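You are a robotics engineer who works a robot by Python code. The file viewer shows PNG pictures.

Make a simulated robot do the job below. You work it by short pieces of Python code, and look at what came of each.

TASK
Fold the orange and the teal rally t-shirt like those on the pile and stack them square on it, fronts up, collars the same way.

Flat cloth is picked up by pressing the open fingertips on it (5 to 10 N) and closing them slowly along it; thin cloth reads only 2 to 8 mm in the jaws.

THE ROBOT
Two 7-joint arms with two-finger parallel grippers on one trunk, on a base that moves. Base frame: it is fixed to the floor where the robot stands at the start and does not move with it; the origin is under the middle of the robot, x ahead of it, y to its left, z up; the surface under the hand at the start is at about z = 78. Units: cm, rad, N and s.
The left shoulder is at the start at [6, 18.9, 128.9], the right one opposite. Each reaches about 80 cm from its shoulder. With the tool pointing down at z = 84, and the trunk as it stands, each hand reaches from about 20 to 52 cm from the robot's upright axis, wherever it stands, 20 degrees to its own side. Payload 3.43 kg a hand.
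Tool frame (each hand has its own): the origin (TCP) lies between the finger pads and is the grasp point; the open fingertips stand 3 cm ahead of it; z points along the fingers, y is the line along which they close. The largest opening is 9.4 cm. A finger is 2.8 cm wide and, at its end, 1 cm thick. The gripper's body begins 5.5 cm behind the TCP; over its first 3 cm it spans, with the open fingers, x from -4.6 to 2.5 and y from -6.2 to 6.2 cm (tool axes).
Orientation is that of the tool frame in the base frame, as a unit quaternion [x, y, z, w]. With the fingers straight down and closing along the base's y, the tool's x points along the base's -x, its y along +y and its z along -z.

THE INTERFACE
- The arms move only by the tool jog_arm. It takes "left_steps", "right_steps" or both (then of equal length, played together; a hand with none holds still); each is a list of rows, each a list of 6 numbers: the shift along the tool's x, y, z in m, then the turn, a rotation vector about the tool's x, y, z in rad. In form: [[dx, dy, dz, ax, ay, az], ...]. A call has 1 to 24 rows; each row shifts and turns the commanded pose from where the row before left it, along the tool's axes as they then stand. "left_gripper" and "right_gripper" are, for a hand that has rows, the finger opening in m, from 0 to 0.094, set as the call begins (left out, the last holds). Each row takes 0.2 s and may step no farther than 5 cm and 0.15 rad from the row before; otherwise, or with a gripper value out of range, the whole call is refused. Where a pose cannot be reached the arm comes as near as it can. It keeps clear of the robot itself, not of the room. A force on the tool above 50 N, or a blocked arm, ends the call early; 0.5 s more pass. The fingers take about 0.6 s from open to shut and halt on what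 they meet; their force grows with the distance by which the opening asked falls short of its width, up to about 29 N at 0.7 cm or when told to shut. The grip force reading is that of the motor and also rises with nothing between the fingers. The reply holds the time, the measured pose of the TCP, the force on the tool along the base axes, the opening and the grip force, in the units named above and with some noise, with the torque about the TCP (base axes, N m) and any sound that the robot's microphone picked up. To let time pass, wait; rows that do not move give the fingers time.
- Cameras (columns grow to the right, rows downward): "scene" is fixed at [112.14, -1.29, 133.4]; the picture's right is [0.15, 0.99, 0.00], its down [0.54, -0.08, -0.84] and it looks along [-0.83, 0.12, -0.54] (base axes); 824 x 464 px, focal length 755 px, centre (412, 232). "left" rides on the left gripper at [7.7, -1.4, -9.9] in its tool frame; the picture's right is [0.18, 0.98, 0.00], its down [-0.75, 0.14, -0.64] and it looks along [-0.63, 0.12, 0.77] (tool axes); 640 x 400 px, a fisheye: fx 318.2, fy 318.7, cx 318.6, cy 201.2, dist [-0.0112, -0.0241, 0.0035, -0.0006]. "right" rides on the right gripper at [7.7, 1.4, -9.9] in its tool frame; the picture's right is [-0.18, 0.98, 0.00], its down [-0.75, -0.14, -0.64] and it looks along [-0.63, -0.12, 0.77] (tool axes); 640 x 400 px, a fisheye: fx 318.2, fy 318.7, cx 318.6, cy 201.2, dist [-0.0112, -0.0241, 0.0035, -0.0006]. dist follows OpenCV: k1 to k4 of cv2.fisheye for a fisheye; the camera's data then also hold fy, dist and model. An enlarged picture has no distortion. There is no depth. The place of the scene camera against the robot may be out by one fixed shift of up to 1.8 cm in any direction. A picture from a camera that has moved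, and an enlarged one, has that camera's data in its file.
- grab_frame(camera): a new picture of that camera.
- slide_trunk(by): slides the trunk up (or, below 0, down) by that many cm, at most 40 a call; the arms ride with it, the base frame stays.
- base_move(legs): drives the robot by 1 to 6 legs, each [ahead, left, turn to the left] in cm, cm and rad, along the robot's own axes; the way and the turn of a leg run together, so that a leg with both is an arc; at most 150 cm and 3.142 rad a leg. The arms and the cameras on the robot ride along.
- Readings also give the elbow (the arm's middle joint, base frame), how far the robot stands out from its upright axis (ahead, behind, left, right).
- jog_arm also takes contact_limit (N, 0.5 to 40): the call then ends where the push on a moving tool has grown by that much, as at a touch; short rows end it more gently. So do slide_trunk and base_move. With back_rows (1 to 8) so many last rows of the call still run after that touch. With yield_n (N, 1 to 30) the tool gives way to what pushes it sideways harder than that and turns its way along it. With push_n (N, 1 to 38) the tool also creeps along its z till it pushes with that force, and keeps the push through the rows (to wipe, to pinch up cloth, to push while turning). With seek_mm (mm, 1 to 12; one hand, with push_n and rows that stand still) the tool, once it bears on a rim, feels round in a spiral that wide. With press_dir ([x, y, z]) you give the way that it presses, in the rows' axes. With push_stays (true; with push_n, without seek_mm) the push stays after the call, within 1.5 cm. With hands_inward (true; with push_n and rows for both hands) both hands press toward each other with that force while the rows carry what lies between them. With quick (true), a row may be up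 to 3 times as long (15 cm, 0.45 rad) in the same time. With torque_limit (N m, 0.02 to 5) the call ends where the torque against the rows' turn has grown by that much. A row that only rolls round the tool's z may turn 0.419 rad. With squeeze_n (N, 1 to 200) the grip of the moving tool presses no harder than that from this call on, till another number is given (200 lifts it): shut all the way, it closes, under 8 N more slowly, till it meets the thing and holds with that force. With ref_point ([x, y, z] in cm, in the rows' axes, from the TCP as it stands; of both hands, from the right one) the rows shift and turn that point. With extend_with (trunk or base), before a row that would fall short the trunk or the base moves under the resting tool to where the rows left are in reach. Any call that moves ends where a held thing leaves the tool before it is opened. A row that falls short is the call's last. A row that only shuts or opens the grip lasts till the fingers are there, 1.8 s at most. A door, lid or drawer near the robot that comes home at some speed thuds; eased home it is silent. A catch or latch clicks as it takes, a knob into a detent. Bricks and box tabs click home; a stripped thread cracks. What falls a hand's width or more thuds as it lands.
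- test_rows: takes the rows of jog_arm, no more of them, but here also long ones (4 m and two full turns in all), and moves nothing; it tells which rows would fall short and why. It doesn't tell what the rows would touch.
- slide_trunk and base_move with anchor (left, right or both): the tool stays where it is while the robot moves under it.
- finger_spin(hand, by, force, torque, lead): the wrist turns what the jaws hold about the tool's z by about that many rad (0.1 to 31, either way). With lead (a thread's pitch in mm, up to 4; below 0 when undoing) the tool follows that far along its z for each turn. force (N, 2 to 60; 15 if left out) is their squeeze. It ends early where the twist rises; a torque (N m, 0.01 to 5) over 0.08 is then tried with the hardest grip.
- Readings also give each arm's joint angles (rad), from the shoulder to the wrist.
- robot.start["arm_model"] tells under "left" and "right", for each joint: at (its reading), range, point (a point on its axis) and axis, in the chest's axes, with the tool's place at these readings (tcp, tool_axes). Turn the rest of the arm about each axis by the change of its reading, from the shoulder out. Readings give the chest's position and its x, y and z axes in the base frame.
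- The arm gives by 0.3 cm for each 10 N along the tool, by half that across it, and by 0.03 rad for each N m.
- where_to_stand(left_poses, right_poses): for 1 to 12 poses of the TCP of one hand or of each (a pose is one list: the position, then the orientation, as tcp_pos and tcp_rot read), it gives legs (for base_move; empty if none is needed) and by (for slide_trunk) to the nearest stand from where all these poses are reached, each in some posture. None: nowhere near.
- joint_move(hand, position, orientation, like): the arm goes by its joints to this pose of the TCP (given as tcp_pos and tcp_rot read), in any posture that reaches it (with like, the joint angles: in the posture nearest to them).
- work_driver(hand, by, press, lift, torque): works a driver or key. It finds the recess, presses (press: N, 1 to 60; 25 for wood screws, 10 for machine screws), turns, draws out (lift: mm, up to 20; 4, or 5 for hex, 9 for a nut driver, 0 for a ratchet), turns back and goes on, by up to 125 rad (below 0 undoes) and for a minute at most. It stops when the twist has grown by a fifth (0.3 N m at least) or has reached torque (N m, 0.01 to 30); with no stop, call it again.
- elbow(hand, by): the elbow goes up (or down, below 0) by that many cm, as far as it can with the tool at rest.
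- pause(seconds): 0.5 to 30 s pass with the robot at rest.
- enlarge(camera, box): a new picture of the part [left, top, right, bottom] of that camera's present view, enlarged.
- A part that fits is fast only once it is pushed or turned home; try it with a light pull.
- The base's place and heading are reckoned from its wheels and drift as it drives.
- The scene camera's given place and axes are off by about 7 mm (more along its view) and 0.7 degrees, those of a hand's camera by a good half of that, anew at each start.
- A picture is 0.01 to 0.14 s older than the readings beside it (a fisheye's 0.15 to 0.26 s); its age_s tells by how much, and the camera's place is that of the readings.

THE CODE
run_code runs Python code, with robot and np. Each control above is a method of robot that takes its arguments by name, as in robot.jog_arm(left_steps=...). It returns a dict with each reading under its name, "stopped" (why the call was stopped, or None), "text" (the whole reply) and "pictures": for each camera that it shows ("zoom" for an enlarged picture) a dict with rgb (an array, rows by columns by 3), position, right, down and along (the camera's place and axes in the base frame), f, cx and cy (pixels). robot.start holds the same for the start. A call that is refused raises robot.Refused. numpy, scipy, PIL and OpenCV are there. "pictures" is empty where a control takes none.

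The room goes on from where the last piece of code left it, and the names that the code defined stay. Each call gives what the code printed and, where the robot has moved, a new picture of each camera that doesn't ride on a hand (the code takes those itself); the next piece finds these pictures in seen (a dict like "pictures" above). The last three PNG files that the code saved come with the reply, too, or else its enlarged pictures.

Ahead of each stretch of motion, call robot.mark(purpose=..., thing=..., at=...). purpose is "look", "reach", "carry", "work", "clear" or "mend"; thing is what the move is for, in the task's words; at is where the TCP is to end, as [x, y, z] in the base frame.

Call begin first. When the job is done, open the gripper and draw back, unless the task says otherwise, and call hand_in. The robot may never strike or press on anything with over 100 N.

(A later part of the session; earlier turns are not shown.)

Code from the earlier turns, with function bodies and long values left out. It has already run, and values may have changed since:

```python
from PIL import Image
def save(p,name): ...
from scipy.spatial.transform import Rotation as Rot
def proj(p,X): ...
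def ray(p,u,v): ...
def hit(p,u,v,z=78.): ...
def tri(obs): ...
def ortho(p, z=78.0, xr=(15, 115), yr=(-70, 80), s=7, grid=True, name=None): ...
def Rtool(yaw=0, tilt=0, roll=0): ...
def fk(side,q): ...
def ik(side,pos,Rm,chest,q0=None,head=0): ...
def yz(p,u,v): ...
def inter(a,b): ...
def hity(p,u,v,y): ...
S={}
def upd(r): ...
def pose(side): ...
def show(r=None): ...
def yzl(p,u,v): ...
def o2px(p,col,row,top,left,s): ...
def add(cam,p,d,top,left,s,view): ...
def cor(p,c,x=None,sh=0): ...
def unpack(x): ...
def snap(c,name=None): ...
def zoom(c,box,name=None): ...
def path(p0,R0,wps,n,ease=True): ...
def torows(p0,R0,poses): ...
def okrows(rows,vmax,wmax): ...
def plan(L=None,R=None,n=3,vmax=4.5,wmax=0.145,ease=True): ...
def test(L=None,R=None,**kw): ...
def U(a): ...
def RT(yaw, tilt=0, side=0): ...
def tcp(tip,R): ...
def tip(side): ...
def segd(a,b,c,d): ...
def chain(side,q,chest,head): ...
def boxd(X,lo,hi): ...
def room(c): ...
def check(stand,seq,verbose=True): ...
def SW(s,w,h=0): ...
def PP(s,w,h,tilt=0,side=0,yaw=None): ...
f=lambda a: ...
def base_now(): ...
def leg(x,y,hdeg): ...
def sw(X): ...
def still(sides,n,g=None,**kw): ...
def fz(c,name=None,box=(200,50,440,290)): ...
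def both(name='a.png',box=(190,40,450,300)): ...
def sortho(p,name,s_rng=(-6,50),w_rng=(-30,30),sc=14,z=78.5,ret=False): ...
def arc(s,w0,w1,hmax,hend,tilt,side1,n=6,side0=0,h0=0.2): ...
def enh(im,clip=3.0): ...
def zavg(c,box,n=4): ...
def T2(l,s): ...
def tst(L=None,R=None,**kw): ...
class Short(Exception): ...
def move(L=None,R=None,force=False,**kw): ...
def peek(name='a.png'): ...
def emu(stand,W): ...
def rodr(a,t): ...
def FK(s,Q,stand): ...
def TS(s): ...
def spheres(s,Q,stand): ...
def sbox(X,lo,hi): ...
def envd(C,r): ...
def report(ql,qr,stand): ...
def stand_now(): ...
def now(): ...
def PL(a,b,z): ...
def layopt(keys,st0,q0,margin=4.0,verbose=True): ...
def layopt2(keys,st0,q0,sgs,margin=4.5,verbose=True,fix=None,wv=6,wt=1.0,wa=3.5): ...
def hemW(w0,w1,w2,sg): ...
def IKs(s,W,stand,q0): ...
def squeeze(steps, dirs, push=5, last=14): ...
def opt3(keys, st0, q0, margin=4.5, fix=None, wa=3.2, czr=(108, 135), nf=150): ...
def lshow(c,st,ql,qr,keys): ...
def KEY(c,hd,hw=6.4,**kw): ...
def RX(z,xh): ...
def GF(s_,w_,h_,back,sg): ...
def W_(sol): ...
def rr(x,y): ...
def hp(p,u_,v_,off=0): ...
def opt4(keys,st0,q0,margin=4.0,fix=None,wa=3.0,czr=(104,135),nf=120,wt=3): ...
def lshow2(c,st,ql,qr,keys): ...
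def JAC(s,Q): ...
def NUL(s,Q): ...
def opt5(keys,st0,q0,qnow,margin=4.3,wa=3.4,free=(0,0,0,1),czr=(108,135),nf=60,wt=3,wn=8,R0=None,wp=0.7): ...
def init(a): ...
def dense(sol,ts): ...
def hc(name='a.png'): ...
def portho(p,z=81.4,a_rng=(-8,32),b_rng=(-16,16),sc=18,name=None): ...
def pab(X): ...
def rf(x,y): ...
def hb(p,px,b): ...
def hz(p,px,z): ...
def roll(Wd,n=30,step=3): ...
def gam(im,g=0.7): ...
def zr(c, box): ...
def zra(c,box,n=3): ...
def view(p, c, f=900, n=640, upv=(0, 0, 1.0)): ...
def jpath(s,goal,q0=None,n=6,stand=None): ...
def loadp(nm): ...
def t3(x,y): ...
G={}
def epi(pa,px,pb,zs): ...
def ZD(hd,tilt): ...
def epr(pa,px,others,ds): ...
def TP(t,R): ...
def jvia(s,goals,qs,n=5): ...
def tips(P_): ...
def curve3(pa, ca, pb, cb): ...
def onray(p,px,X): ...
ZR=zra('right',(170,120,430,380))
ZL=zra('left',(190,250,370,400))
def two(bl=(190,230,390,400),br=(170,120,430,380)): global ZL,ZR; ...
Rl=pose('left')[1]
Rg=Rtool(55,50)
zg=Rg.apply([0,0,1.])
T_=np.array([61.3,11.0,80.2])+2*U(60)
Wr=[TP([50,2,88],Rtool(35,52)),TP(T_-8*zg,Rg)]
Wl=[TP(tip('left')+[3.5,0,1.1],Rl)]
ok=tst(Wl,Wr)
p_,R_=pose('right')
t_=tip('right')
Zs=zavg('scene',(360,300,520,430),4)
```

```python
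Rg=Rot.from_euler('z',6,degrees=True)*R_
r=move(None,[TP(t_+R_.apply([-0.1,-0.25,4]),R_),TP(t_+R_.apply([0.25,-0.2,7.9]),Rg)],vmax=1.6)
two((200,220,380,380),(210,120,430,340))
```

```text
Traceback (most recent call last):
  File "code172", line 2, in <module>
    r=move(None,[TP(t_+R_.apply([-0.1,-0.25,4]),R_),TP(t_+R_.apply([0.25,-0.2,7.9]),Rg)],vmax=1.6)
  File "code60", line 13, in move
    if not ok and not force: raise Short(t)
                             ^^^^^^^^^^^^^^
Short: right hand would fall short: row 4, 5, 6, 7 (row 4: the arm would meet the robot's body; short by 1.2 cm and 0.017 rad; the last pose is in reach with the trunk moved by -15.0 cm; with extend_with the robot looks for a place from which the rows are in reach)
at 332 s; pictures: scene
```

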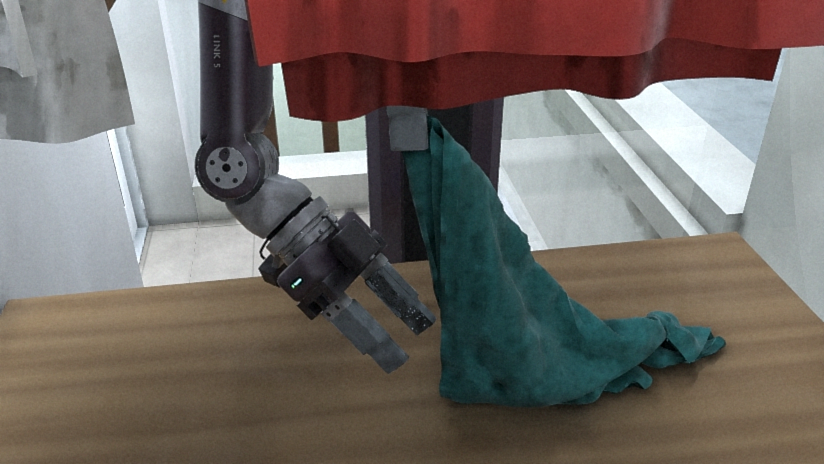

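```python
r=upd(robot.slide_trunk(by=-14,anchor='both')); show(r); now()
W2=[TP(t_+R_.apply([-0.1,-0.25,4]),R_),TP(t_+R_.apply([0.25,-0.2,7.9]),Rg)]
Q=roll({'right':W2},6,3)
r=move(None,W2,vmax=1.6)
two((200,220,380,380),(210,120,430,340))
```

```text
left [ 58.78   6.86 109.6 ] z [ 0.24  0.02 -0.97] y [-0.94  0.26 -0.23] F [-0.1, 0.1, 0.0] gap 0.26 g 22.4 elb [34.51, 21.19, 143.2] q [-0.58  1.15  0.2   0.85 -0.23  0.77  2.12]
right [57.53  5.74 87.39] z [ 0.44  0.63 -0.64] y [-0.82  0.58  0.  ] F [0.2, 0.6, -0.1] gap 5.02 g 0.1 elb [35.5, -4.11, 125.1] q [ 0.15  1.68  0.33  0.76 -1.52 -0.79  0.49]
base [2.91, 21.44, -0.076] chest [3.13, 21.21, 136.19] t 334.9
L glass 10.2 shelf 10.7 | R shelf 5.4 table 8.0 |  arms 9.3
left ikerr 0.0 [-0.58  1.17  0.2   0.83 -0.23  0.77  2.11]
right ikerr 3.0 [ 0.03  2.31 -0.22  0.34 -1.82 -0.75  0.96]
L glass 10.2 shelf 10.9 | R table 4.8 shelf 7.8 |  arms 10.8
L glass 10.2 shelf 10.9 | R table 3.4 shelf 10.3 |  arms 10.7
Traceback (most recent call last):
  File "code173", line 4, in <module>
    r=move(None,W2,vmax=1.6)
  File "code60", line 13, in move
    if not ok and not force: raise Short(t)
                             ^^^^^^^^^^^^^^
Short: right hand would fall short: row 5, 6, 7 (row 5: the arm would meet the robot's body; short by 1.2 cm and 0.035 rad; the last pose is in reach with the trunk moved by -15.0 cm; with extend_with the robot looks for a place from which the rows are in reach)
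at 335 s; pictures: scene
```

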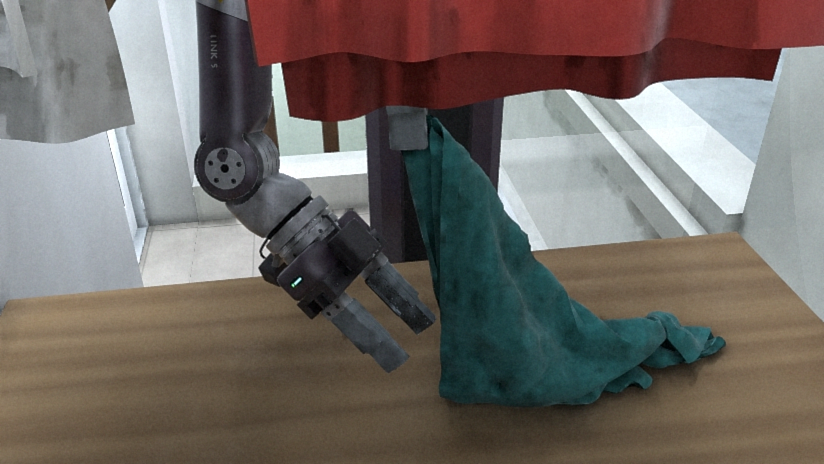

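```python
print(r['text'])
for cz,bx in((124,3),(128,3),(136,10),(130,12),(126,15)):
    st=list(stand_now()); st[3]=cz; st[0]=bx
    print(cz,bx,IKs('left',[pose('left')],st,S['left_joint angles']),IKs('right',[pose('right')]+W2,st,S['right_joint angles']))
```

```text
clock: 334.9
left_tcp_pos: [58.78, 6.86, 109.6]
left_tcp_rot: [-0.606, 0.786, -0.067, 0.101]
left_ft_force: [-0.1, 0.1, 0.0]
left_torque: [0.0, 0.01, -0.01]
left_finger_gap: 0.26
left_grip_force: 22.4
left_joint angles: [-0.585, 1.152, 0.199, 0.846, -0.232, 0.77, 2.119]
left_elbow: [34.51, 21.19, 143.2]
right_tcp_pos: [57.53, 5.74, 87.39]
right_tcp_rot: [-0.417, 0.805, 0.195, 0.374]
right_ft_force: [0.2, 0.6, -0.1]
right_torque: [-0.04, 0.02, -0.04]
right_finger_gap: 5.02
right_grip_force: 0.1
right_joint angles: [0.154, 1.676, 0.333, 0.759, -1.515, -0.787, 0.494]
right_elbow: [35.5, -4.11, 125.1]
right hand out of reach, approached as far as the arm can: row 1
trunk travel left (down, up): [-93.8, 5.2]
robot x, y, heading: [2.91, 21.44, -0.076]
stands out: [60.0, 26.0, 28.0, 31.0]
chest position: [3.13, 21.21, 136.19]
chest axes: [[0.9977, -0.0675, -0.0026], [0.0675, 0.9977, 0.0011], [0.0025, -0.0013, 1.0]]
124 3 (array([[-0.57820227,  1.12600171, -0.21046596,  1.11067741, -0.19499663,
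         0.93993   ,  2.06075828]]), [np.float64(0.0)]) (array([[ 0.14810091,  1.19733683,  0.47528252,  1.15255444, -1.45897673,
        -0.78848465,  0.42040337],
       [ 0.08410206,  1.33831384,  0.40864127,  1.02624713, -1.44882954,
        -0.76107545,  0.49057745],
       [ 0.04653446,  1.57071889,  0.24216069,  0.83267832, -1.6415854 ,
        -0.78616486,  0.6744185 ]]), [np.float64(0.0), np.float64(0.0), np.float64(0.0)])
128 3 (array([[-0.57834673,  1.0205949 ,  0.16224016,  0.89564569, -0.20293954,
         0.88939081,  2.07392563]]), [np.float64(0.0)]) (array([[ 0.14820841,  1.34026643,  0.45587431,  1.02655414, -1.46153175,
        -0.78824434,  0.42388256],
       [ 0.08419719,  1.49920327,  0.36530543,  0.89036539, -1.46808381,
        -0.75905459,  0.51701869],
       [ 0.0466209 ,  1.78451553,  0.14018164,  0.66337321, -1.69847379,
        -0.79190406,  0.75503239]]), [np.float64(0.0), np.float64(0.0), np.float64(0.0)])
136 10 (array([[-0.66390154,  0.91486944,  0.37242378,  1.12237976, -0.31556435,
         0.58512419,  2.29611829]]), [np.float64(0.0)]) (array([[ 0.1911454 ,  1.49537403,  0.58320978,  0.92727051, -1.33239388,
        -0.82972507,  0.17665361],
       [ 0.11338904,  1.65999109,  0.47328619,  0.79434069, -1.3244553 ,
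        -0.79780122,  0.2766163 ],
       [ 0.06703755,  1.94738344,  0.21054846,  0.59928909, -1.54898471,
        -0.79218721,  0.51676396]]), [np.float64(0.0), np.float64(0.0), np.float64(0.0)])
130 12 (array([[-0.69152876,  0.74315999,  0.35957739,  1.25761086, -0.29993532,
         0.63787302,  2.30157755]]), [np.float64(0.0)]) (array([[ 0.20634321,  1.21149177,  0.69991537,  1.19094076, -1.26502785,
        -0.85698118,  0.05265842],
       [ 0.12361426,  1.34229735,  0.63642101,  1.07192396, -1.22426211,
        -0.83532845,  0.11572466],
       [ 0.07403939,  1.53606083,  0.48502996,  0.91955575, -1.37913182,
        -0.81389221,  0.26324199]]), [np.float64(0.0), np.float64(0.0), np.float64(0.0)])
126 15 (array([[-0.73641203,  0.60393497,  0.35654161,  1.37965729, -0.3004889 ,
         0.66662588,  2.34197326]]), [np.float64(0.0)]) (array([[ 0.23294251,  1.02685334,  0.7672914 ,  1.40062216, -1.21803192,
        -0.88672734, -0.06167528],
       [ 0.14149402,  1.14291892,  0.72686083,  1.2874924 , -1.15624595,
        -0.8756293 , -0.01512108],
       [ 0.08619632,  1.30660572,  0.61503331,  1.14641914, -1.27822395,
        -0.8461522 ,  0.09608011]]), [np.float64(0.0), np.float64(0.0), np.float64(0.0)])
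at 335 s; pictures: none, as the robot has not moved
```

```python
r=upd(robot.slide_trunk(by=-8,anchor='both')); show(r); now(); print([l for l in r['text'].split('\n') if 'reach' in l or 'short' in l])
print(tst(None,W2))
```

```text
left [ 58.79   6.82 109.72] z [ 0.24  0.02 -0.97] y [-0.94  0.26 -0.23] F [-0.2, 0.1, 0.2] gap 0.26 g 22.0 elb [34.11, 21.49, 142.28] q [-0.58  1.08  0.27  0.81 -0.22  0.81  2.1 ]
right [57.55  5.73 87.49] z [ 0.44  0.63 -0.64] y [-0.82  0.58  0.  ] F [0.4, 0.5, 0.0] gap 5.02 g 0.2 elb [36.39, -4.29, 125.7] q [ 0.15  1.58  0.34  0.88 -1.48 -0.79  0.44]
base [2.91, 21.44, -0.076] chest [3.13, 21.24, 134.2] t 337.4
L glass 10.2 shelf 10.7 | R shelf 5.3 table 8.0 |  arms 8.8
['right hand out of reach, approached as far as the arm can: row 1']
(False, "right hand would fall short: row 3 (row 3: the arm would meet the robot's body; short by 1.7 cm and 0.052 rad; the last pose is in reach with the trunk moved by -10.0 cm; with extend_with the robot looks for a place from which the rows are in reach)")
at 337 s; pictures: scene
```

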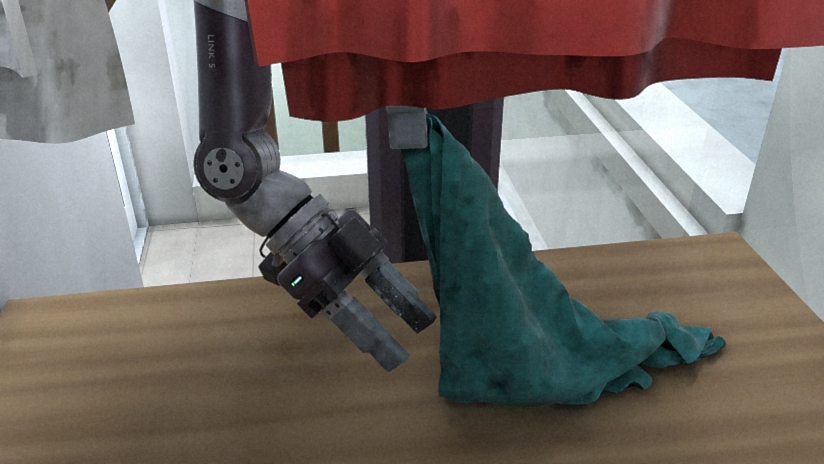

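```python
Tf=t_+R_.apply([0.25,-0.2,7.9]); print(Tf)
for hd in (55,50,45):
    for tl in (50,45,40):
        Rg=Rtool(hd,tl); W3=[TP(t_+R_.apply([-0.1,-0.25,4]),Rtool((hd+55)/2,(tl+50)/2)),TP(Tf,Rg)]
        print(hd,tl,tst(None,W3,vmax=1.6)[0],IKs('right',W3,stand_now(),S['right_joint angles'])[0][-1].round(2))
```

```text
[62.38193321 12.31658117 80.05732466]
55 50 False [ 0.03  2.3  -0.22  0.34 -1.78 -0.75  1.  ]
55 45 True [ 0.    2.13 -0.1   0.46 -1.8  -0.67  0.99]
55 40 True [-0.02  2.06 -0.07  0.52 -1.89 -0.61  1.07]
50 50 True [ 0.01  2.06  0.02  0.51 -1.5  -0.67  0.75]
50 45 True [-0.01  1.99  0.04  0.57 -1.57 -0.6   0.81]
50 40 True [-0.04  1.95  0.02  0.62 -1.68 -0.53  0.93]
45 50 True [-0.01  1.96  0.14  0.57 -1.29 -0.63  0.61]
45 45 True [-0.04  1.9   0.14  0.63 -1.36 -0.55  0.68]
45 40 True [-0.06  1.88  0.1   0.67 -1.48 -0.48  0.81]
at 337 s; pictures: scene
```

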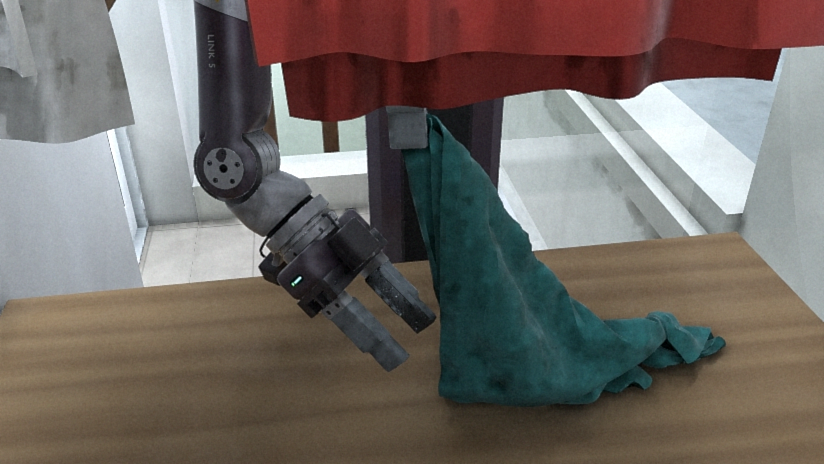

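```python
W3=[TP(t_+R_.apply([-0.1,-0.25,4]),Rtool(53,49)),TP(Tf+[0.1,-0.1,0],Rtool(51,47))]
r=move(None,W3,vmax=1.6)
two((200,220,380,380),(210,120,430,340))
```

```text
left [ 58.79   6.83 109.72] z [ 0.24  0.02 -0.97] y [-0.94  0.26 -0.23] F [-0.3, 0.1, 0.2] gap 0.26 g 22.2 elb [34.11, 21.49, 142.28] q [-0.58  1.08  0.27  0.81 -0.22  0.81  2.1 ]
right [61.03 10.5  82.11] z [ 0.46  0.57 -0.68] y [-0.78  0.63  0.  ] F [0.2, 0.4, 0.0] gap 5.02 g 0.0 elb [34.7, 0.21, 118.29] q [ 0.    1.97  0.07  0.58 -1.54 -0.64  0.76]
base [2.9, 21.44, -0.076] chest [3.13, 21.27, 134.2] t 340.0
err {'right': (array([-0.07, -0.01,  0.01]), 0.002)}
at 340 s; pictures: scene, a.png
```

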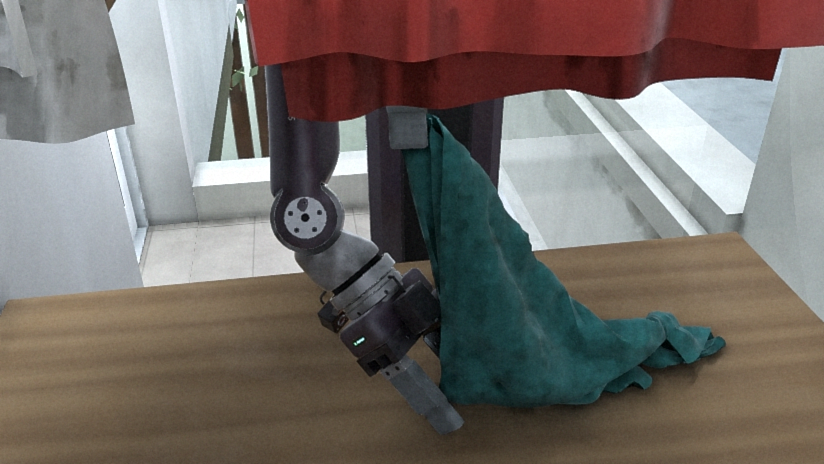

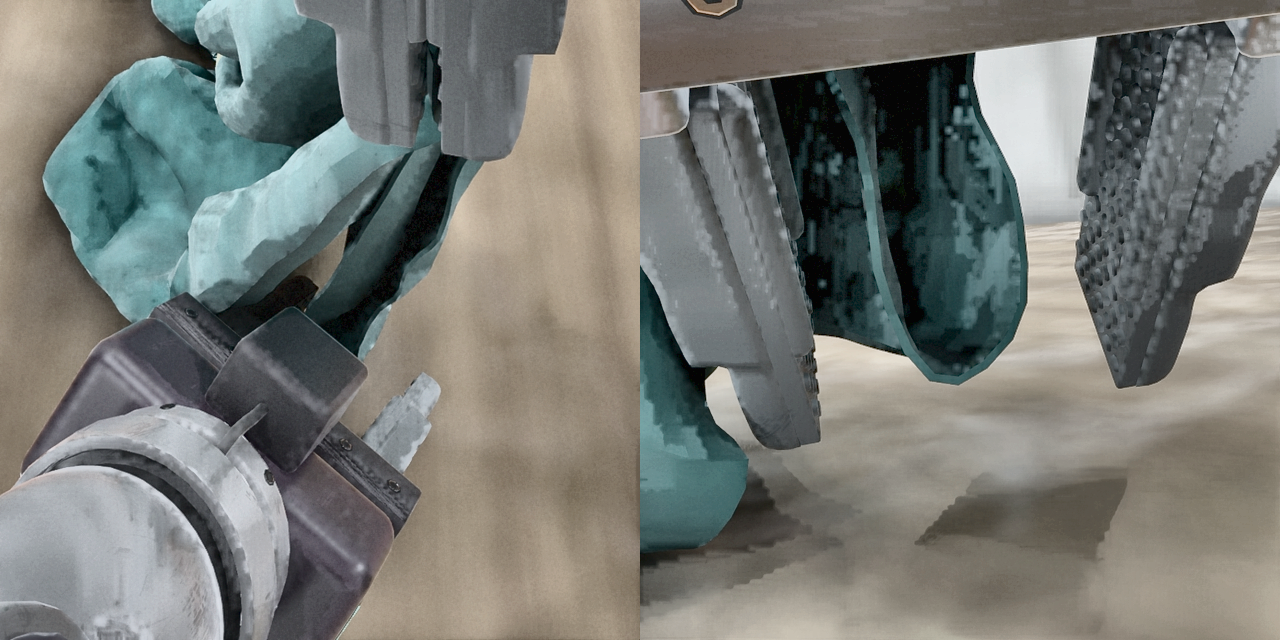

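```python
r=still(['right'],5,g=0,squeeze_n=22); show(r)
two((200,220,380,380),(210,120,430,340))
```

```text
left [ 58.79   6.83 109.72] z [ 0.24  0.02 -0.97] y [-0.94  0.26 -0.23] F [-0.3, 0.1, 0.1] gap 0.26 g 22.4 elb [34.11, 21.49, 142.28] q [-0.58  1.08  0.27  0.81 -0.22  0.81  2.1 ]
right [61.03 10.5  82.05] z [ 0.46  0.57 -0.68] y [-0.78  0.63 -0.  ] F [0.1, 0.4, -0.1] gap 0.65 g 25.1 elb [34.61, 0.1, 118.09] q [ 0.01  1.98  0.06  0.57 -1.54 -0.65  0.76]
base [2.91, 21.44, -0.076] chest [3.13, 21.27, 134.2] t 342.5
at 345 s; pictures: scene, a.png
```

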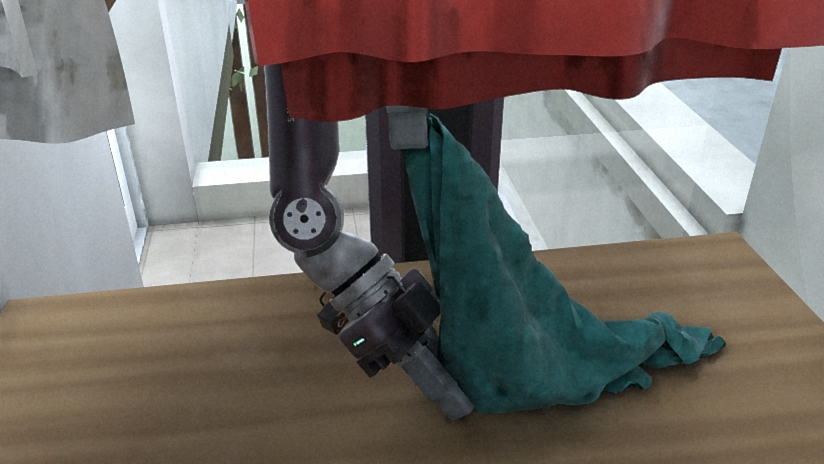

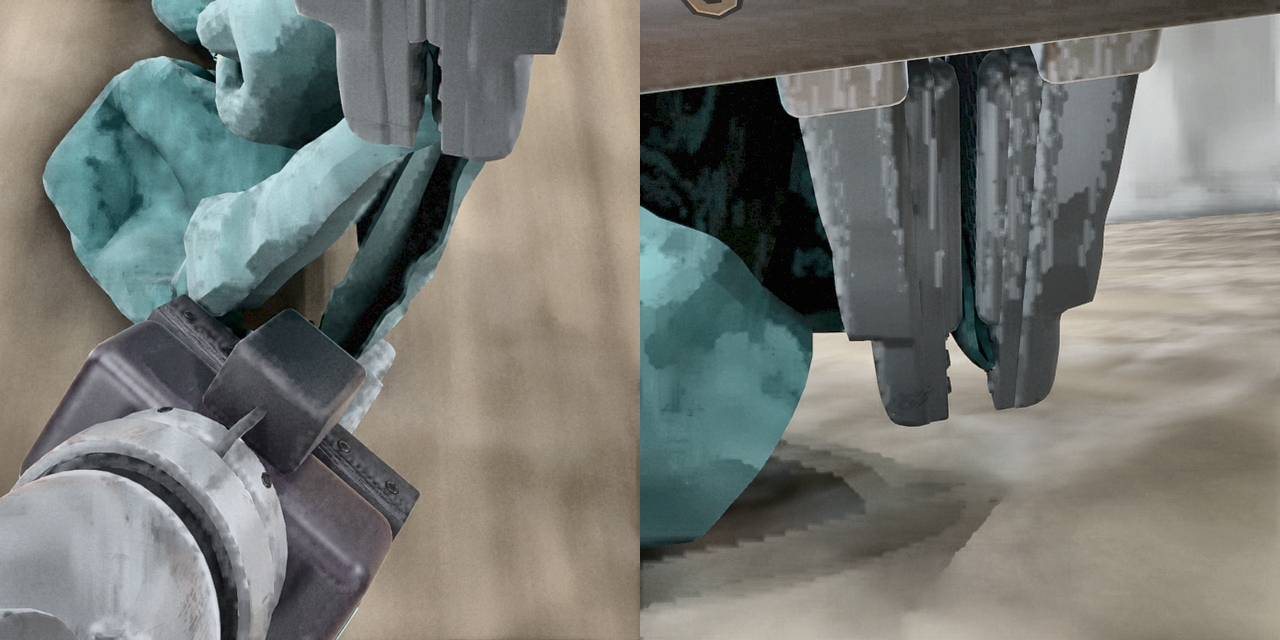

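```python
def LEAN(fw,side): z=np.array([np.tan(np.radians(fw)),np.tan(np.radians(side)),-1.]); return z/np.linalg.norm(z)
YC=21
gl=[TP([57,20,112],RX(ZD(5,14),U(205))),TP([52,30,120],RX(ZD(5,14),U(145))),TP([47,YC+12.5,127],RX(LEAN(8,6),U(90)))]
gr=[TP([59,12,89],Rtool(52,42)),TP([53,9.5,106],RX(ZD(25,24),U(245))),TP([47,YC-12.5,127],RX(LEAN(8,-6),U(-90)))]
Wl=jvia('left',gl,[None]*3,n=4); Wr=jvia('right',gr,[None,[-0.1,0.6,0.5,1.5,-0.5,0,-0.6],[-0.2,0.2,0.3,2,0,0.6,-1.5]],n=4)
Q=roll({'left':Wl,'right':Wr},40,5); print(Q['right'][::4].round(2)); print(tst(Wl,Wr,vmax=3))
print(np.c_[tips(Wl),tips(Wr),np.linalg.norm(tips(Wl)-tips(Wr),axis=1)].round(1))
A_,B_=tips(path(*pose('left'),Wl,12)),tips(path(*pose('right'),Wr,12)); print(np.linalg.norm(A_-B_,axis=1).round(1))
```

```text
left [-0.39  0.64  0.41  1.35 -0.24  0.55  1.09] 0.0 0.0
left [-0.2   0.27  0.4   1.74 -0.17  0.52 -0.22] 0.0 0.0
left [-0.18  0.11  0.29  1.83 -0.18  0.82 -1.2 ] 0.0 0.0
right [-0.01  1.37  0.39  1.08 -1.31 -0.6   0.44] 0.0 0.0
right [-0.16  0.73  0.25  1.87 -0.92 -0.17 -0.15] 0.0 0.0
right [-0.31  0.24  0.18  1.79 -0.18  0.84 -1.21] 0.0 0.0
left ikerr 0.0 [-0.18  0.09  0.32  1.81 -0.18  0.82 -1.2 ]
right ikerr 0.0 [-0.31  0.48 -0.29  2.04 -0.18  0.82 -1.2 ]
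L glass 10.2 shelf 17.8 | R table 9.1 shelf 9.8 |  arms 5.4
L glass 10.2 table 17.8 | R shelf 10.5 table 16.4 |  arms 6.2
L glass 10.2 table 17.8 | R shelf 12.0 table 17.8 |  arms 10.7
L glass 10.2 table 17.8 | R shelf 13.1 table 17.8 |  arms 12.6
L glass 10.2 table 17.8 | R shelf 12.7 table 17.8 |  arms 12.9
L glass 10.2 table 17.8 | R shelf 12.4 table 17.8 |  arms 13.5
L glass 10.2 table 17.8 | R shelf 13.1 table 17.8 |  arms 12.6
L glass 10.2 table 17.8 | R shelf 14.3 table 17.8 |  arms 11.5
[[ 0.01  1.9   0.12  0.64 -1.51 -0.65  0.72]
 [-0.    1.53  0.35  0.94 -1.37 -0.62  0.53]
 [-0.02  1.29  0.45  1.11 -1.3  -0.58  0.42]
 [-0.05  1.03  0.53  1.3  -1.25 -0.48  0.33]
 [-0.1   0.77  0.63  1.49 -1.19 -0.35  0.21]
 [-0.15  0.6   0.6   1.62 -1.23 -0.19  0.19]
 [-0.19  0.58  0.37  1.78 -1.33 -0.05  0.23]
 [-0.22  0.72 -0.16  2.07 -0.72  0.11 -0.45]
 [-0.25  0.62 -0.22  2.06 -0.48  0.37 -0.77]
 [-0.28  0.53 -0.26  2.06 -0.29  0.63 -1.05]]
(True, 'every row is in reach')
[[ 59.3  10.3 108.1  60.6  12.2  81.2  26.9]
 [ 58.7  13.7 108.9  59.1  12.3  82.6  26.3]
 [ 57.9  16.9 110.1  58.4  12.2  85.1  25.5]
 [ 57.   20.  112.   59.   12.   89.   24.4]
 [ 55.8  23.2 114.2  58.4  11.9  93.1  24.1]
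 [ 54.3  26.3 116.3  55.4  11.6  96.8  24.5]
 [ 52.8  28.7 118.2  52.4  10.7 100.9  25.1]
 [ 52.   30.  120.   53.    9.5 106.   24.8]
 [ 51.3  30.7 121.8  55.2   8.1 112.   24.9]
 [ 50.1  31.6 123.6  54.8   6.8 117.5  26. ]
 [ 48.6  32.6 125.3  51.9   6.5 122.3  26.4]
 [ 47.   33.5 127.   47.    8.5 127.   25. ]]
[26.4 24.1 21.2 19.6 20.4 21.7 22.8 24.  25.  25.7 25.5 25. ]
at 349 s; pictures: scene
```

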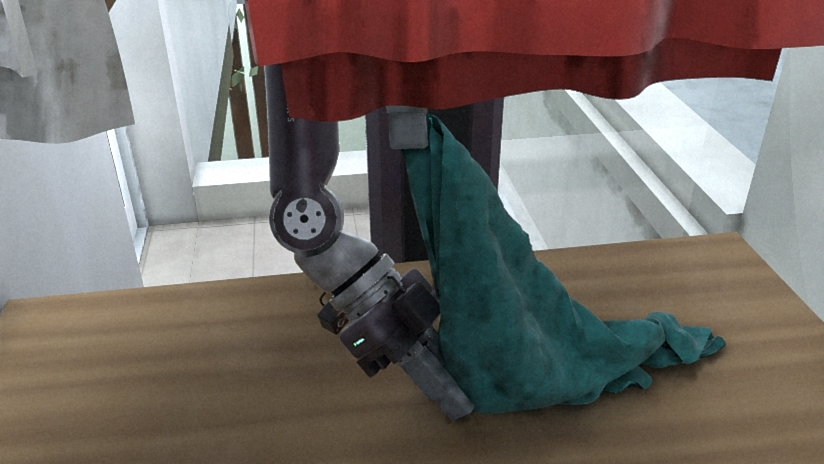

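```python
Wr=jvia('right',[gr[0],gr[2]],[None,[-0.2,0.2,0.3,2,0,0.6,-1.5]],n=5)
print(tips(Wr).round(0).tolist())
Q=roll({'left':Wl,'right':Wr},40,8); print(Q['right'][::5].round(2)); ok=tst(Wl,Wr,vmax=3); print(ok)
A_,B_=tips(path(*pose('left'),Wl,12)),tips(path(*pose('right'),Wr,12)); dd=np.linalg.norm(A_-B_,axis=1); print(dd.round(1))
if ok[0] and dd.max()<27.5 and abs(Q['right'][:,4]).max()<1.8:
    robot.mark(purpose='work',thing='teal t-shirt: spread it by its hem corners',at=[float(a) for a in Wr[-1][0]])
    r=move(Wl,Wr,vmax=3,wmax=0.13); now(); upd(robot.pause(seconds=1.0))
    P=hc()
```

```text
right [-0.01  1.37  0.39  1.08 -1.31 -0.6   0.44] 0.0 0.0
right [-0.31  0.24  0.18  1.79 -0.18  0.84 -1.21] 0.0 0.0
[[58.0, 12.0, 79.0], [56.0, 13.0, 79.0], [55.0, 13.0, 81.0], [57.0, 12.0, 84.0], [59.0, 12.0, 89.0], [62.0, 11.0, 95.0], [65.0, 8.0, 102.0], [64.0, 6.0, 110.0], [58.0, 5.0, 118.0], [47.0, 8.0, 127.0]]
left ikerr 0.0 [-0.18  0.09  0.32  1.81 -0.18  0.82 -1.2 ]
right ikerr 0.0 [-0.31  0.45 -0.24  2.01 -0.18  0.82 -1.2 ]
L glass 10.2 table 17.8 | R table 9.4 shelf 9.9 |  arms 6.7
L glass 10.2 table 17.8 | R shelf 11.1 table 17.8 |  arms 13.3
L glass 10.2 table 17.8 | R shelf 10.9 line 16.0 |  arms 14.0
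L glass 10.2 table 17.8 | R shelf 12.1 table 17.8 |  arms 14.0
L glass 10.2 table 17.8 | R shelf 14.3 table 17.8 |  arms 11.5
[[ 0.01  2.    0.06  0.58 -1.56 -0.65  0.78]
 [-0.    1.62  0.34  0.92 -1.4  -0.63  0.57]
 [-0.01  1.35  0.42  1.06 -1.31 -0.6   0.44]
 [-0.05  1.11  0.48  1.15 -1.21 -0.45  0.27]
 [-0.09  0.85  0.53  1.25 -1.17 -0.19  0.14]
 [-0.16  0.92 -0.09  1.73 -0.71  0.08 -0.43]
 [-0.22  0.74 -0.16  1.87 -0.53  0.37 -0.71]
 [-0.25  0.57 -0.21  1.95 -0.27  0.61 -1.07]]
(True, 'every row is in reach')
[29.  29.3 25.4 23.1 23.7 26.2 28.  27.2 26.7 26.1 25.5 25. ]
at 353 s; pictures: scene
```

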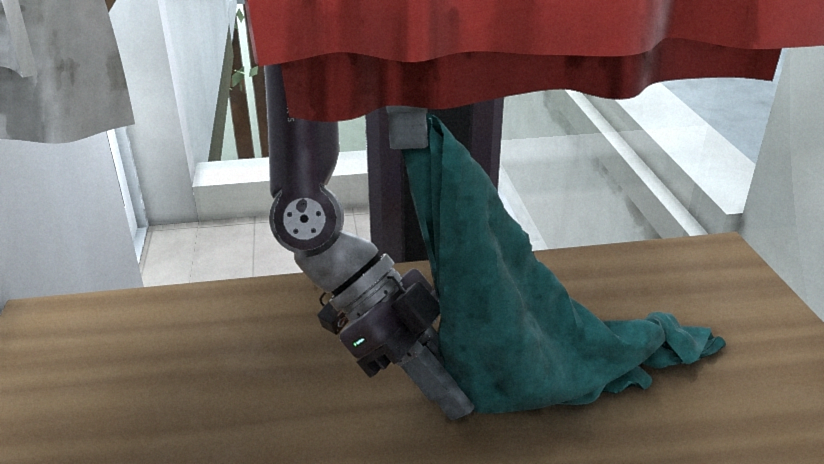

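```python
best=None
for mid in (RX(ZD(25,24),U(245)),RX(ZD(15,22),U(245)),RX(ZD(5,20),U(245)),RX(ZD(35,22),U(245)),RX(ZD(0,28),U(245))):
    Wr=[TP([60,12,88],Rtool(50,42)),TP([55,10,105],mid),gr[2]]
    Q,e=IKs('right',path(*pose('right'),Wr,40,False),stand_now(),S['right_joint angles']); m=np.abs(np.diff(Q,axis=0)).max()
    print(round(m,2),max(e),Q[-1].round(2),Q[:,4].min().round(2),tst(Wl,Wr,vmax=3)[0])
    if max(e)<0.1 and (best is None or m<best[0]): best=(m,Wr)
Wr=best[1]
A_,B_=tips(path(*pose('left'),Wl,12)),tips(path(*pose('right'),Wr,12)); dd=np.linalg.norm(A_-B_,axis=1); print(dd.round(1))
Q=roll({'left':Wl,'right':Wr},40,8)
```

```text
0.39 7.1 [-0.14  0.39 -0.22  2.13 -2.84 -0.63  1.4 ] -2.84 False
0.91 7.1 [-0.14  0.39 -0.22  2.13 -2.84 -0.63  1.4 ] -2.84 False
0.44 0.0 [-0.31  0.51 -0.36  2.07 -0.18  0.82 -1.2 ] -1.5 True
0.19 7.1 [-0.14  0.39 -0.22  2.13 -2.84 -0.63  1.4 ] -2.84 False
0.11 0.0 [-0.31  0.13  0.39  1.65 -0.18  0.87 -1.21] -1.5 True
[25.8 23.4 21.  20.1 20.4 21.5 22.1 22.1 22.5 23.3 24.2 25. ]
left ikerr 0.0 [-0.18  0.09  0.32  1.81 -0.18  0.82 -1.2 ]
right ikerr 0.0 [-0.31  0.13  0.39  1.65 -0.18  0.87 -1.21]
L glass 10.2 table 17.8 | R shelf 10.8 table 14.0 |  arms 4.3
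L glass 10.2 table 17.8 | R shelf 14.8 table 17.8 |  arms 8.6
L glass 10.2 table 17.8 | R shelf 15.2 table 17.8 |  arms 9.1
L glass 10.2 table 17.8 | R shelf 14.5 table 17.8 |  arms 11.7
L glass 10.2 table 17.8 | R shelf 14.3 table 17.8 |  arms 11.5
at 355 s; pictures: scene
```

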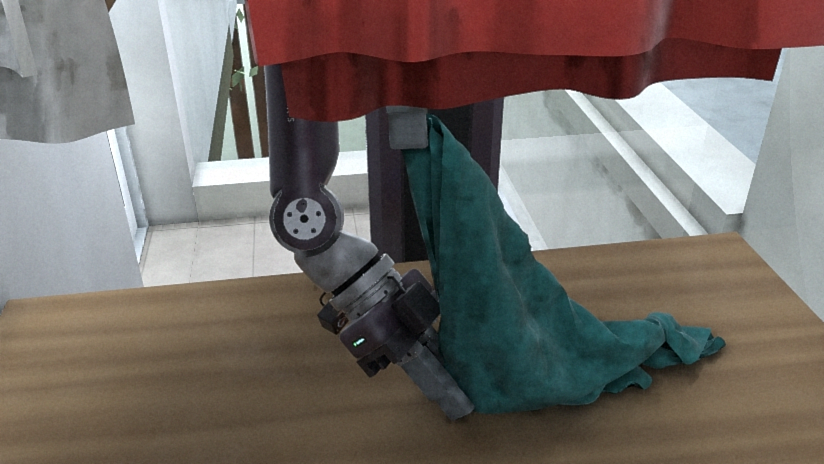

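```python
robot.mark(purpose='work',thing='teal t-shirt: spread it by its hem corners',at=[float(a) for a in Wr[-1][0]])
r=move(Wl,Wr,vmax=3,wmax=0.13); now(); upd(robot.pause(seconds=1.0))
P=hc()
```

```text
left [ 46.52  33.27 129.98] z [ 0.14  0.1  -0.98] y [0.99 0.   0.14] F [-0.1, -0.4, 0.4] gap 0.26 g 22.4 elb [20.32, 37.19, 163.7] q [-0.19  0.07  0.33  1.8  -0.18  0.84 -1.19]
right [ 46.86   9.04 130.13] z [ 0.13 -0.11 -0.98] y [-0.99 -0.   -0.14] F [0.2, 0.1, -0.4] gap 0.68 g 25.1 elb [20.0, 5.3, 162.41] q [-0.31  0.12  0.41  1.61 -0.18  0.91 -1.22]
base [2.91, 21.44, -0.076] chest [2.96, 21.4, 134.19] t 363.4
err {'left': (array([-0.06,  0.08,  0.03]), 0.004), 'right': (array([0.28, 0.23, 0.18]), 0.008)}
L glass 10.1 table 17.8 | R shelf 14.5 table 17.8 |  arms 11.2
at 365 s; pictures: scene, a.png
```

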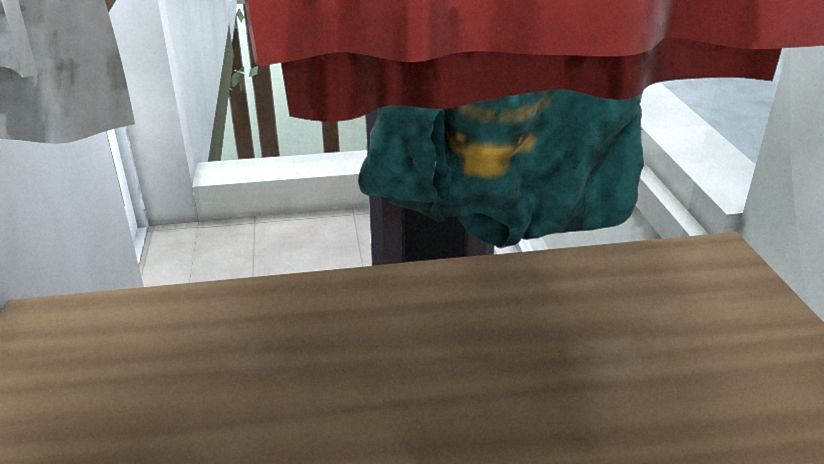

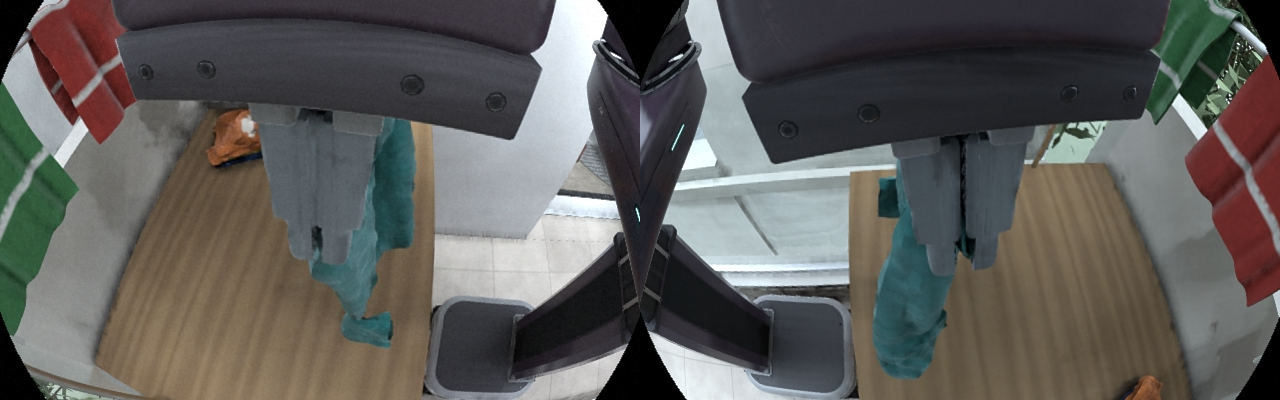

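```python
two((270,100,470,370),(180,140,380,400))
Zs=zavg('scene',(340,80,670,270),4); Image.fromarray(enh(gam(Zs['rgb'],.5),2)).save('s.png')
def hx(p,u_,v_,x): d=ray(p,u_,v_); o=np.array(p['position']); return (o+d*(x-o[0])/d[0]).round(1)
Ps=snap('scene')
for nm,px in dict(colL=(505,246),colR=(440,222),shL=(625,222),slR=(362,192),armL=(640,100)).items(): print(nm,hx(Ps,*px,45))
```

```text
colL [45.  19.7 86.7]
colR [45.  12.3 90.6]
shL [45.  33.4 88.3]
slR [45.   4.1 95.1]
armL [ 45.   32.8 102.9]
at 365 s; pictures: a.png, s.png
```

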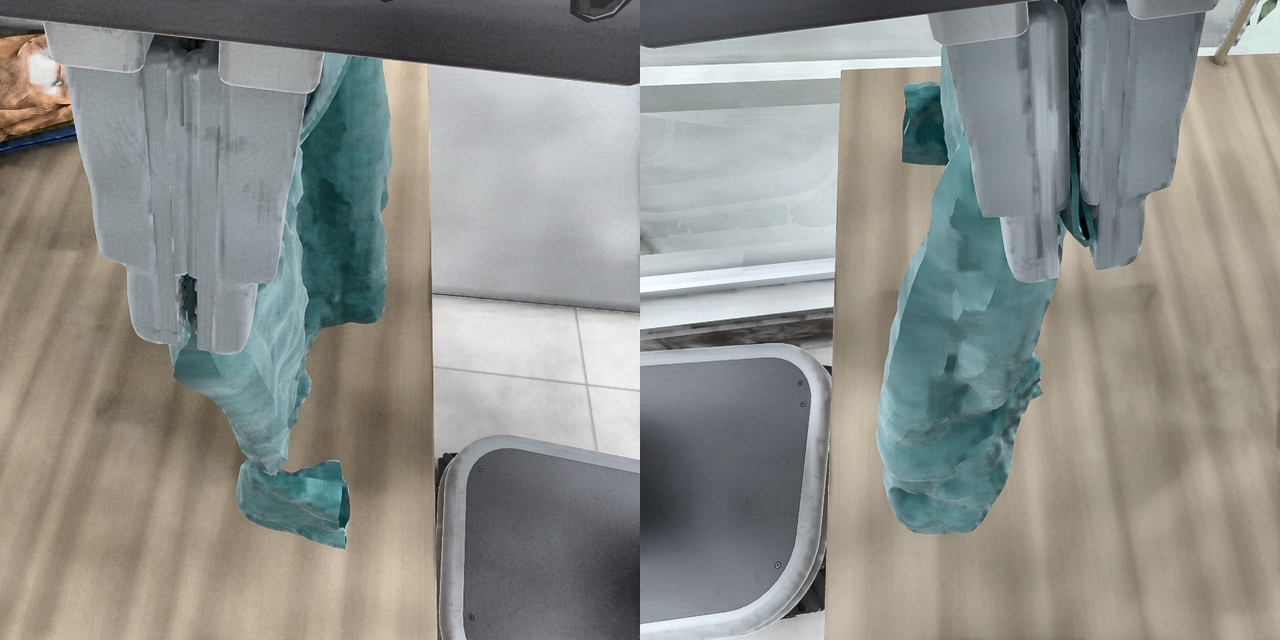

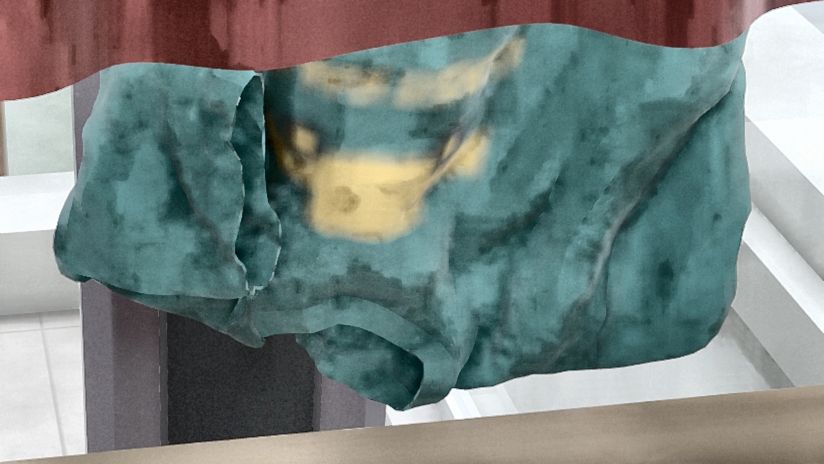

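```python
RLh=RX(LEAN(14,12),U(90)); RRh=RX(LEAN(14,-12),U(-90))
Wl=[TP([47,YC+14.5,127],RLh)]; Wr=[TP([47,YC-14.5,126],RRh)]
Q=roll({'left':Wl,'right':Wr},4,4)
try: r=move(Wl,Wr,vmax=0.6,contact_limit=3.0)
except Short as e: print(e)
upd(robot.pause(seconds=1.0)); show(); print(tip('left'),tip('right'))
P=hc()
```

```text
left ikerr 0.0 [-0.21  0.02  0.38  1.86 -0.39  0.74 -1.  ]
right ikerr 0.0 [-0.33  0.05  0.49  1.7  -0.38  0.76 -1.02]
L glass 10.1 table 17.8 | R shelf 13.8 table 17.8 |  arms 10.9
left [ 46.39  34.85 129.78] z [ 0.23  0.2  -0.95] y [ 0.97 -0.01  0.24] F [-0.2, -0.8, 0.3] gap 0.26 g 22.1 elb [19.0, 37.22, 164.02] q [-0.21  0.01  0.37  1.86 -0.38  0.76 -1.01]
right [ 46.28   7.12 128.75] z [ 0.24 -0.2  -0.95] y [-0.97  0.01 -0.24] F [0.2, 0.7, -0.3] gap 0.65 g 25.0 elb [18.6, 5.1, 162.61] q [-0.33  0.04  0.48  1.71 -0.38  0.76 -1.02]
base [2.91, 21.44, -0.076] chest [2.95, 21.4, 134.19] t 366.7
err {'left': (array([ 0.1 , -0.04, -0.07]), 0.009), 'right': (array([-0.01,  0.01, -0.1 ]), 0.006)}
left [ 46.37  34.84 129.79] z [ 0.23  0.2  -0.95] y [ 0.97 -0.    0.24] F [-0.2, -0.9, 0.4] gap 0.26 g 22.8 elb [19.0, 37.22, 164.02] q [-0.21  0.01  0.37  1.86 -0.38  0.76 -1.01]
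right [ 46.28   7.12 128.76] z [ 0.24 -0.2  -0.95] y [-0.97  0.01 -0.24] F [0.1, 0.7, -0.3] gap 0.65 g 25.3 elb [18.6, 5.1, 162.61] q [-0.33  0.04  0.48  1.71 -0.38  0.76 -1.02]
base [2.91, 21.44, -0.076] chest [2.94, 21.4, 134.19] t 368.0
[ 47.06393199  35.42944655 126.93150194] [ 46.99159295   6.52279248 125.90746102]
at 368 s; pictures: scene, a.png
```

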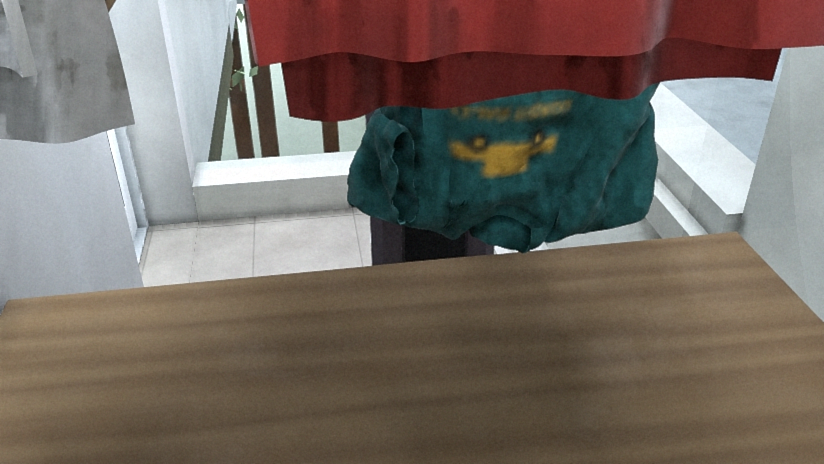

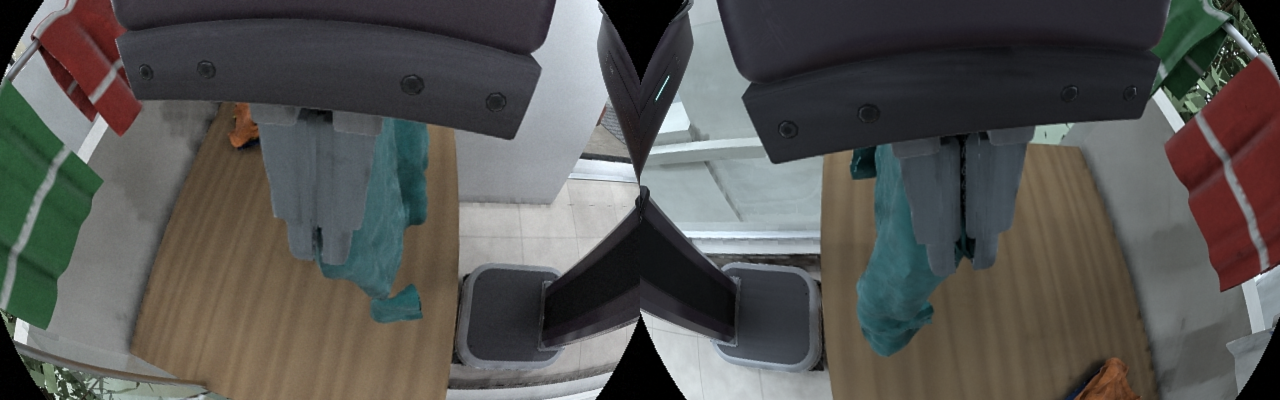

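```python
Wl=[TP([47,YC+15.6,127],RLh)]; Wr=[TP([47,YC-15.6,125.7],RRh)]
try: r=move(Wl,Wr,vmax=0.4,contact_limit=2.5)
except Short as e: print(e)
upd(robot.pause(seconds=0.8)); print(S['left_ft_force'],S['right_ft_force'],tip('left'),tip('right'))
two((270,100,470,370),(180,140,380,400))
Zs=zavg('scene',(320,80,690,280),4); Image.fromarray(enh(gam(Zs['rgb'],.5),2)).save('s.png')
```

```text
left [ 46.28  35.96 129.93] z [ 0.24  0.2  -0.95] y [0.97 0.   0.24] F [-0.2, -2.4, 0.4] gap 0.26 g 22.1 elb [18.69, 37.6, 164.09] q [-0.18 -0.    0.37  1.88 -0.39  0.74 -1.02]
right [ 46.19   6.06 128.6 ] z [ 0.24 -0.2  -0.95] y [-0.97 -0.01 -0.24] F [0.1, 2.6, -0.6] gap 0.68 g 25.5 elb [18.5, 4.68, 162.6] q [-0.3   0.03  0.48  1.73 -0.38  0.74 -1.06]
base [2.91, 21.44, -0.076] chest [2.94, 21.4, 134.19] t 369.8
err {'left': (array([-0.01, -0.03,  0.08]), 0.004), 'right': (array([-0.1 ,  0.05,  0.05]), 0.007)}
[-0.3, -2.4, 0.5] [0.1, 2.5, -0.5] [ 47.00186115  36.56353434 127.08099503] [ 46.91084212   5.4626688  125.74729972]
at 371 s; pictures: scene, a.png, s.png
```

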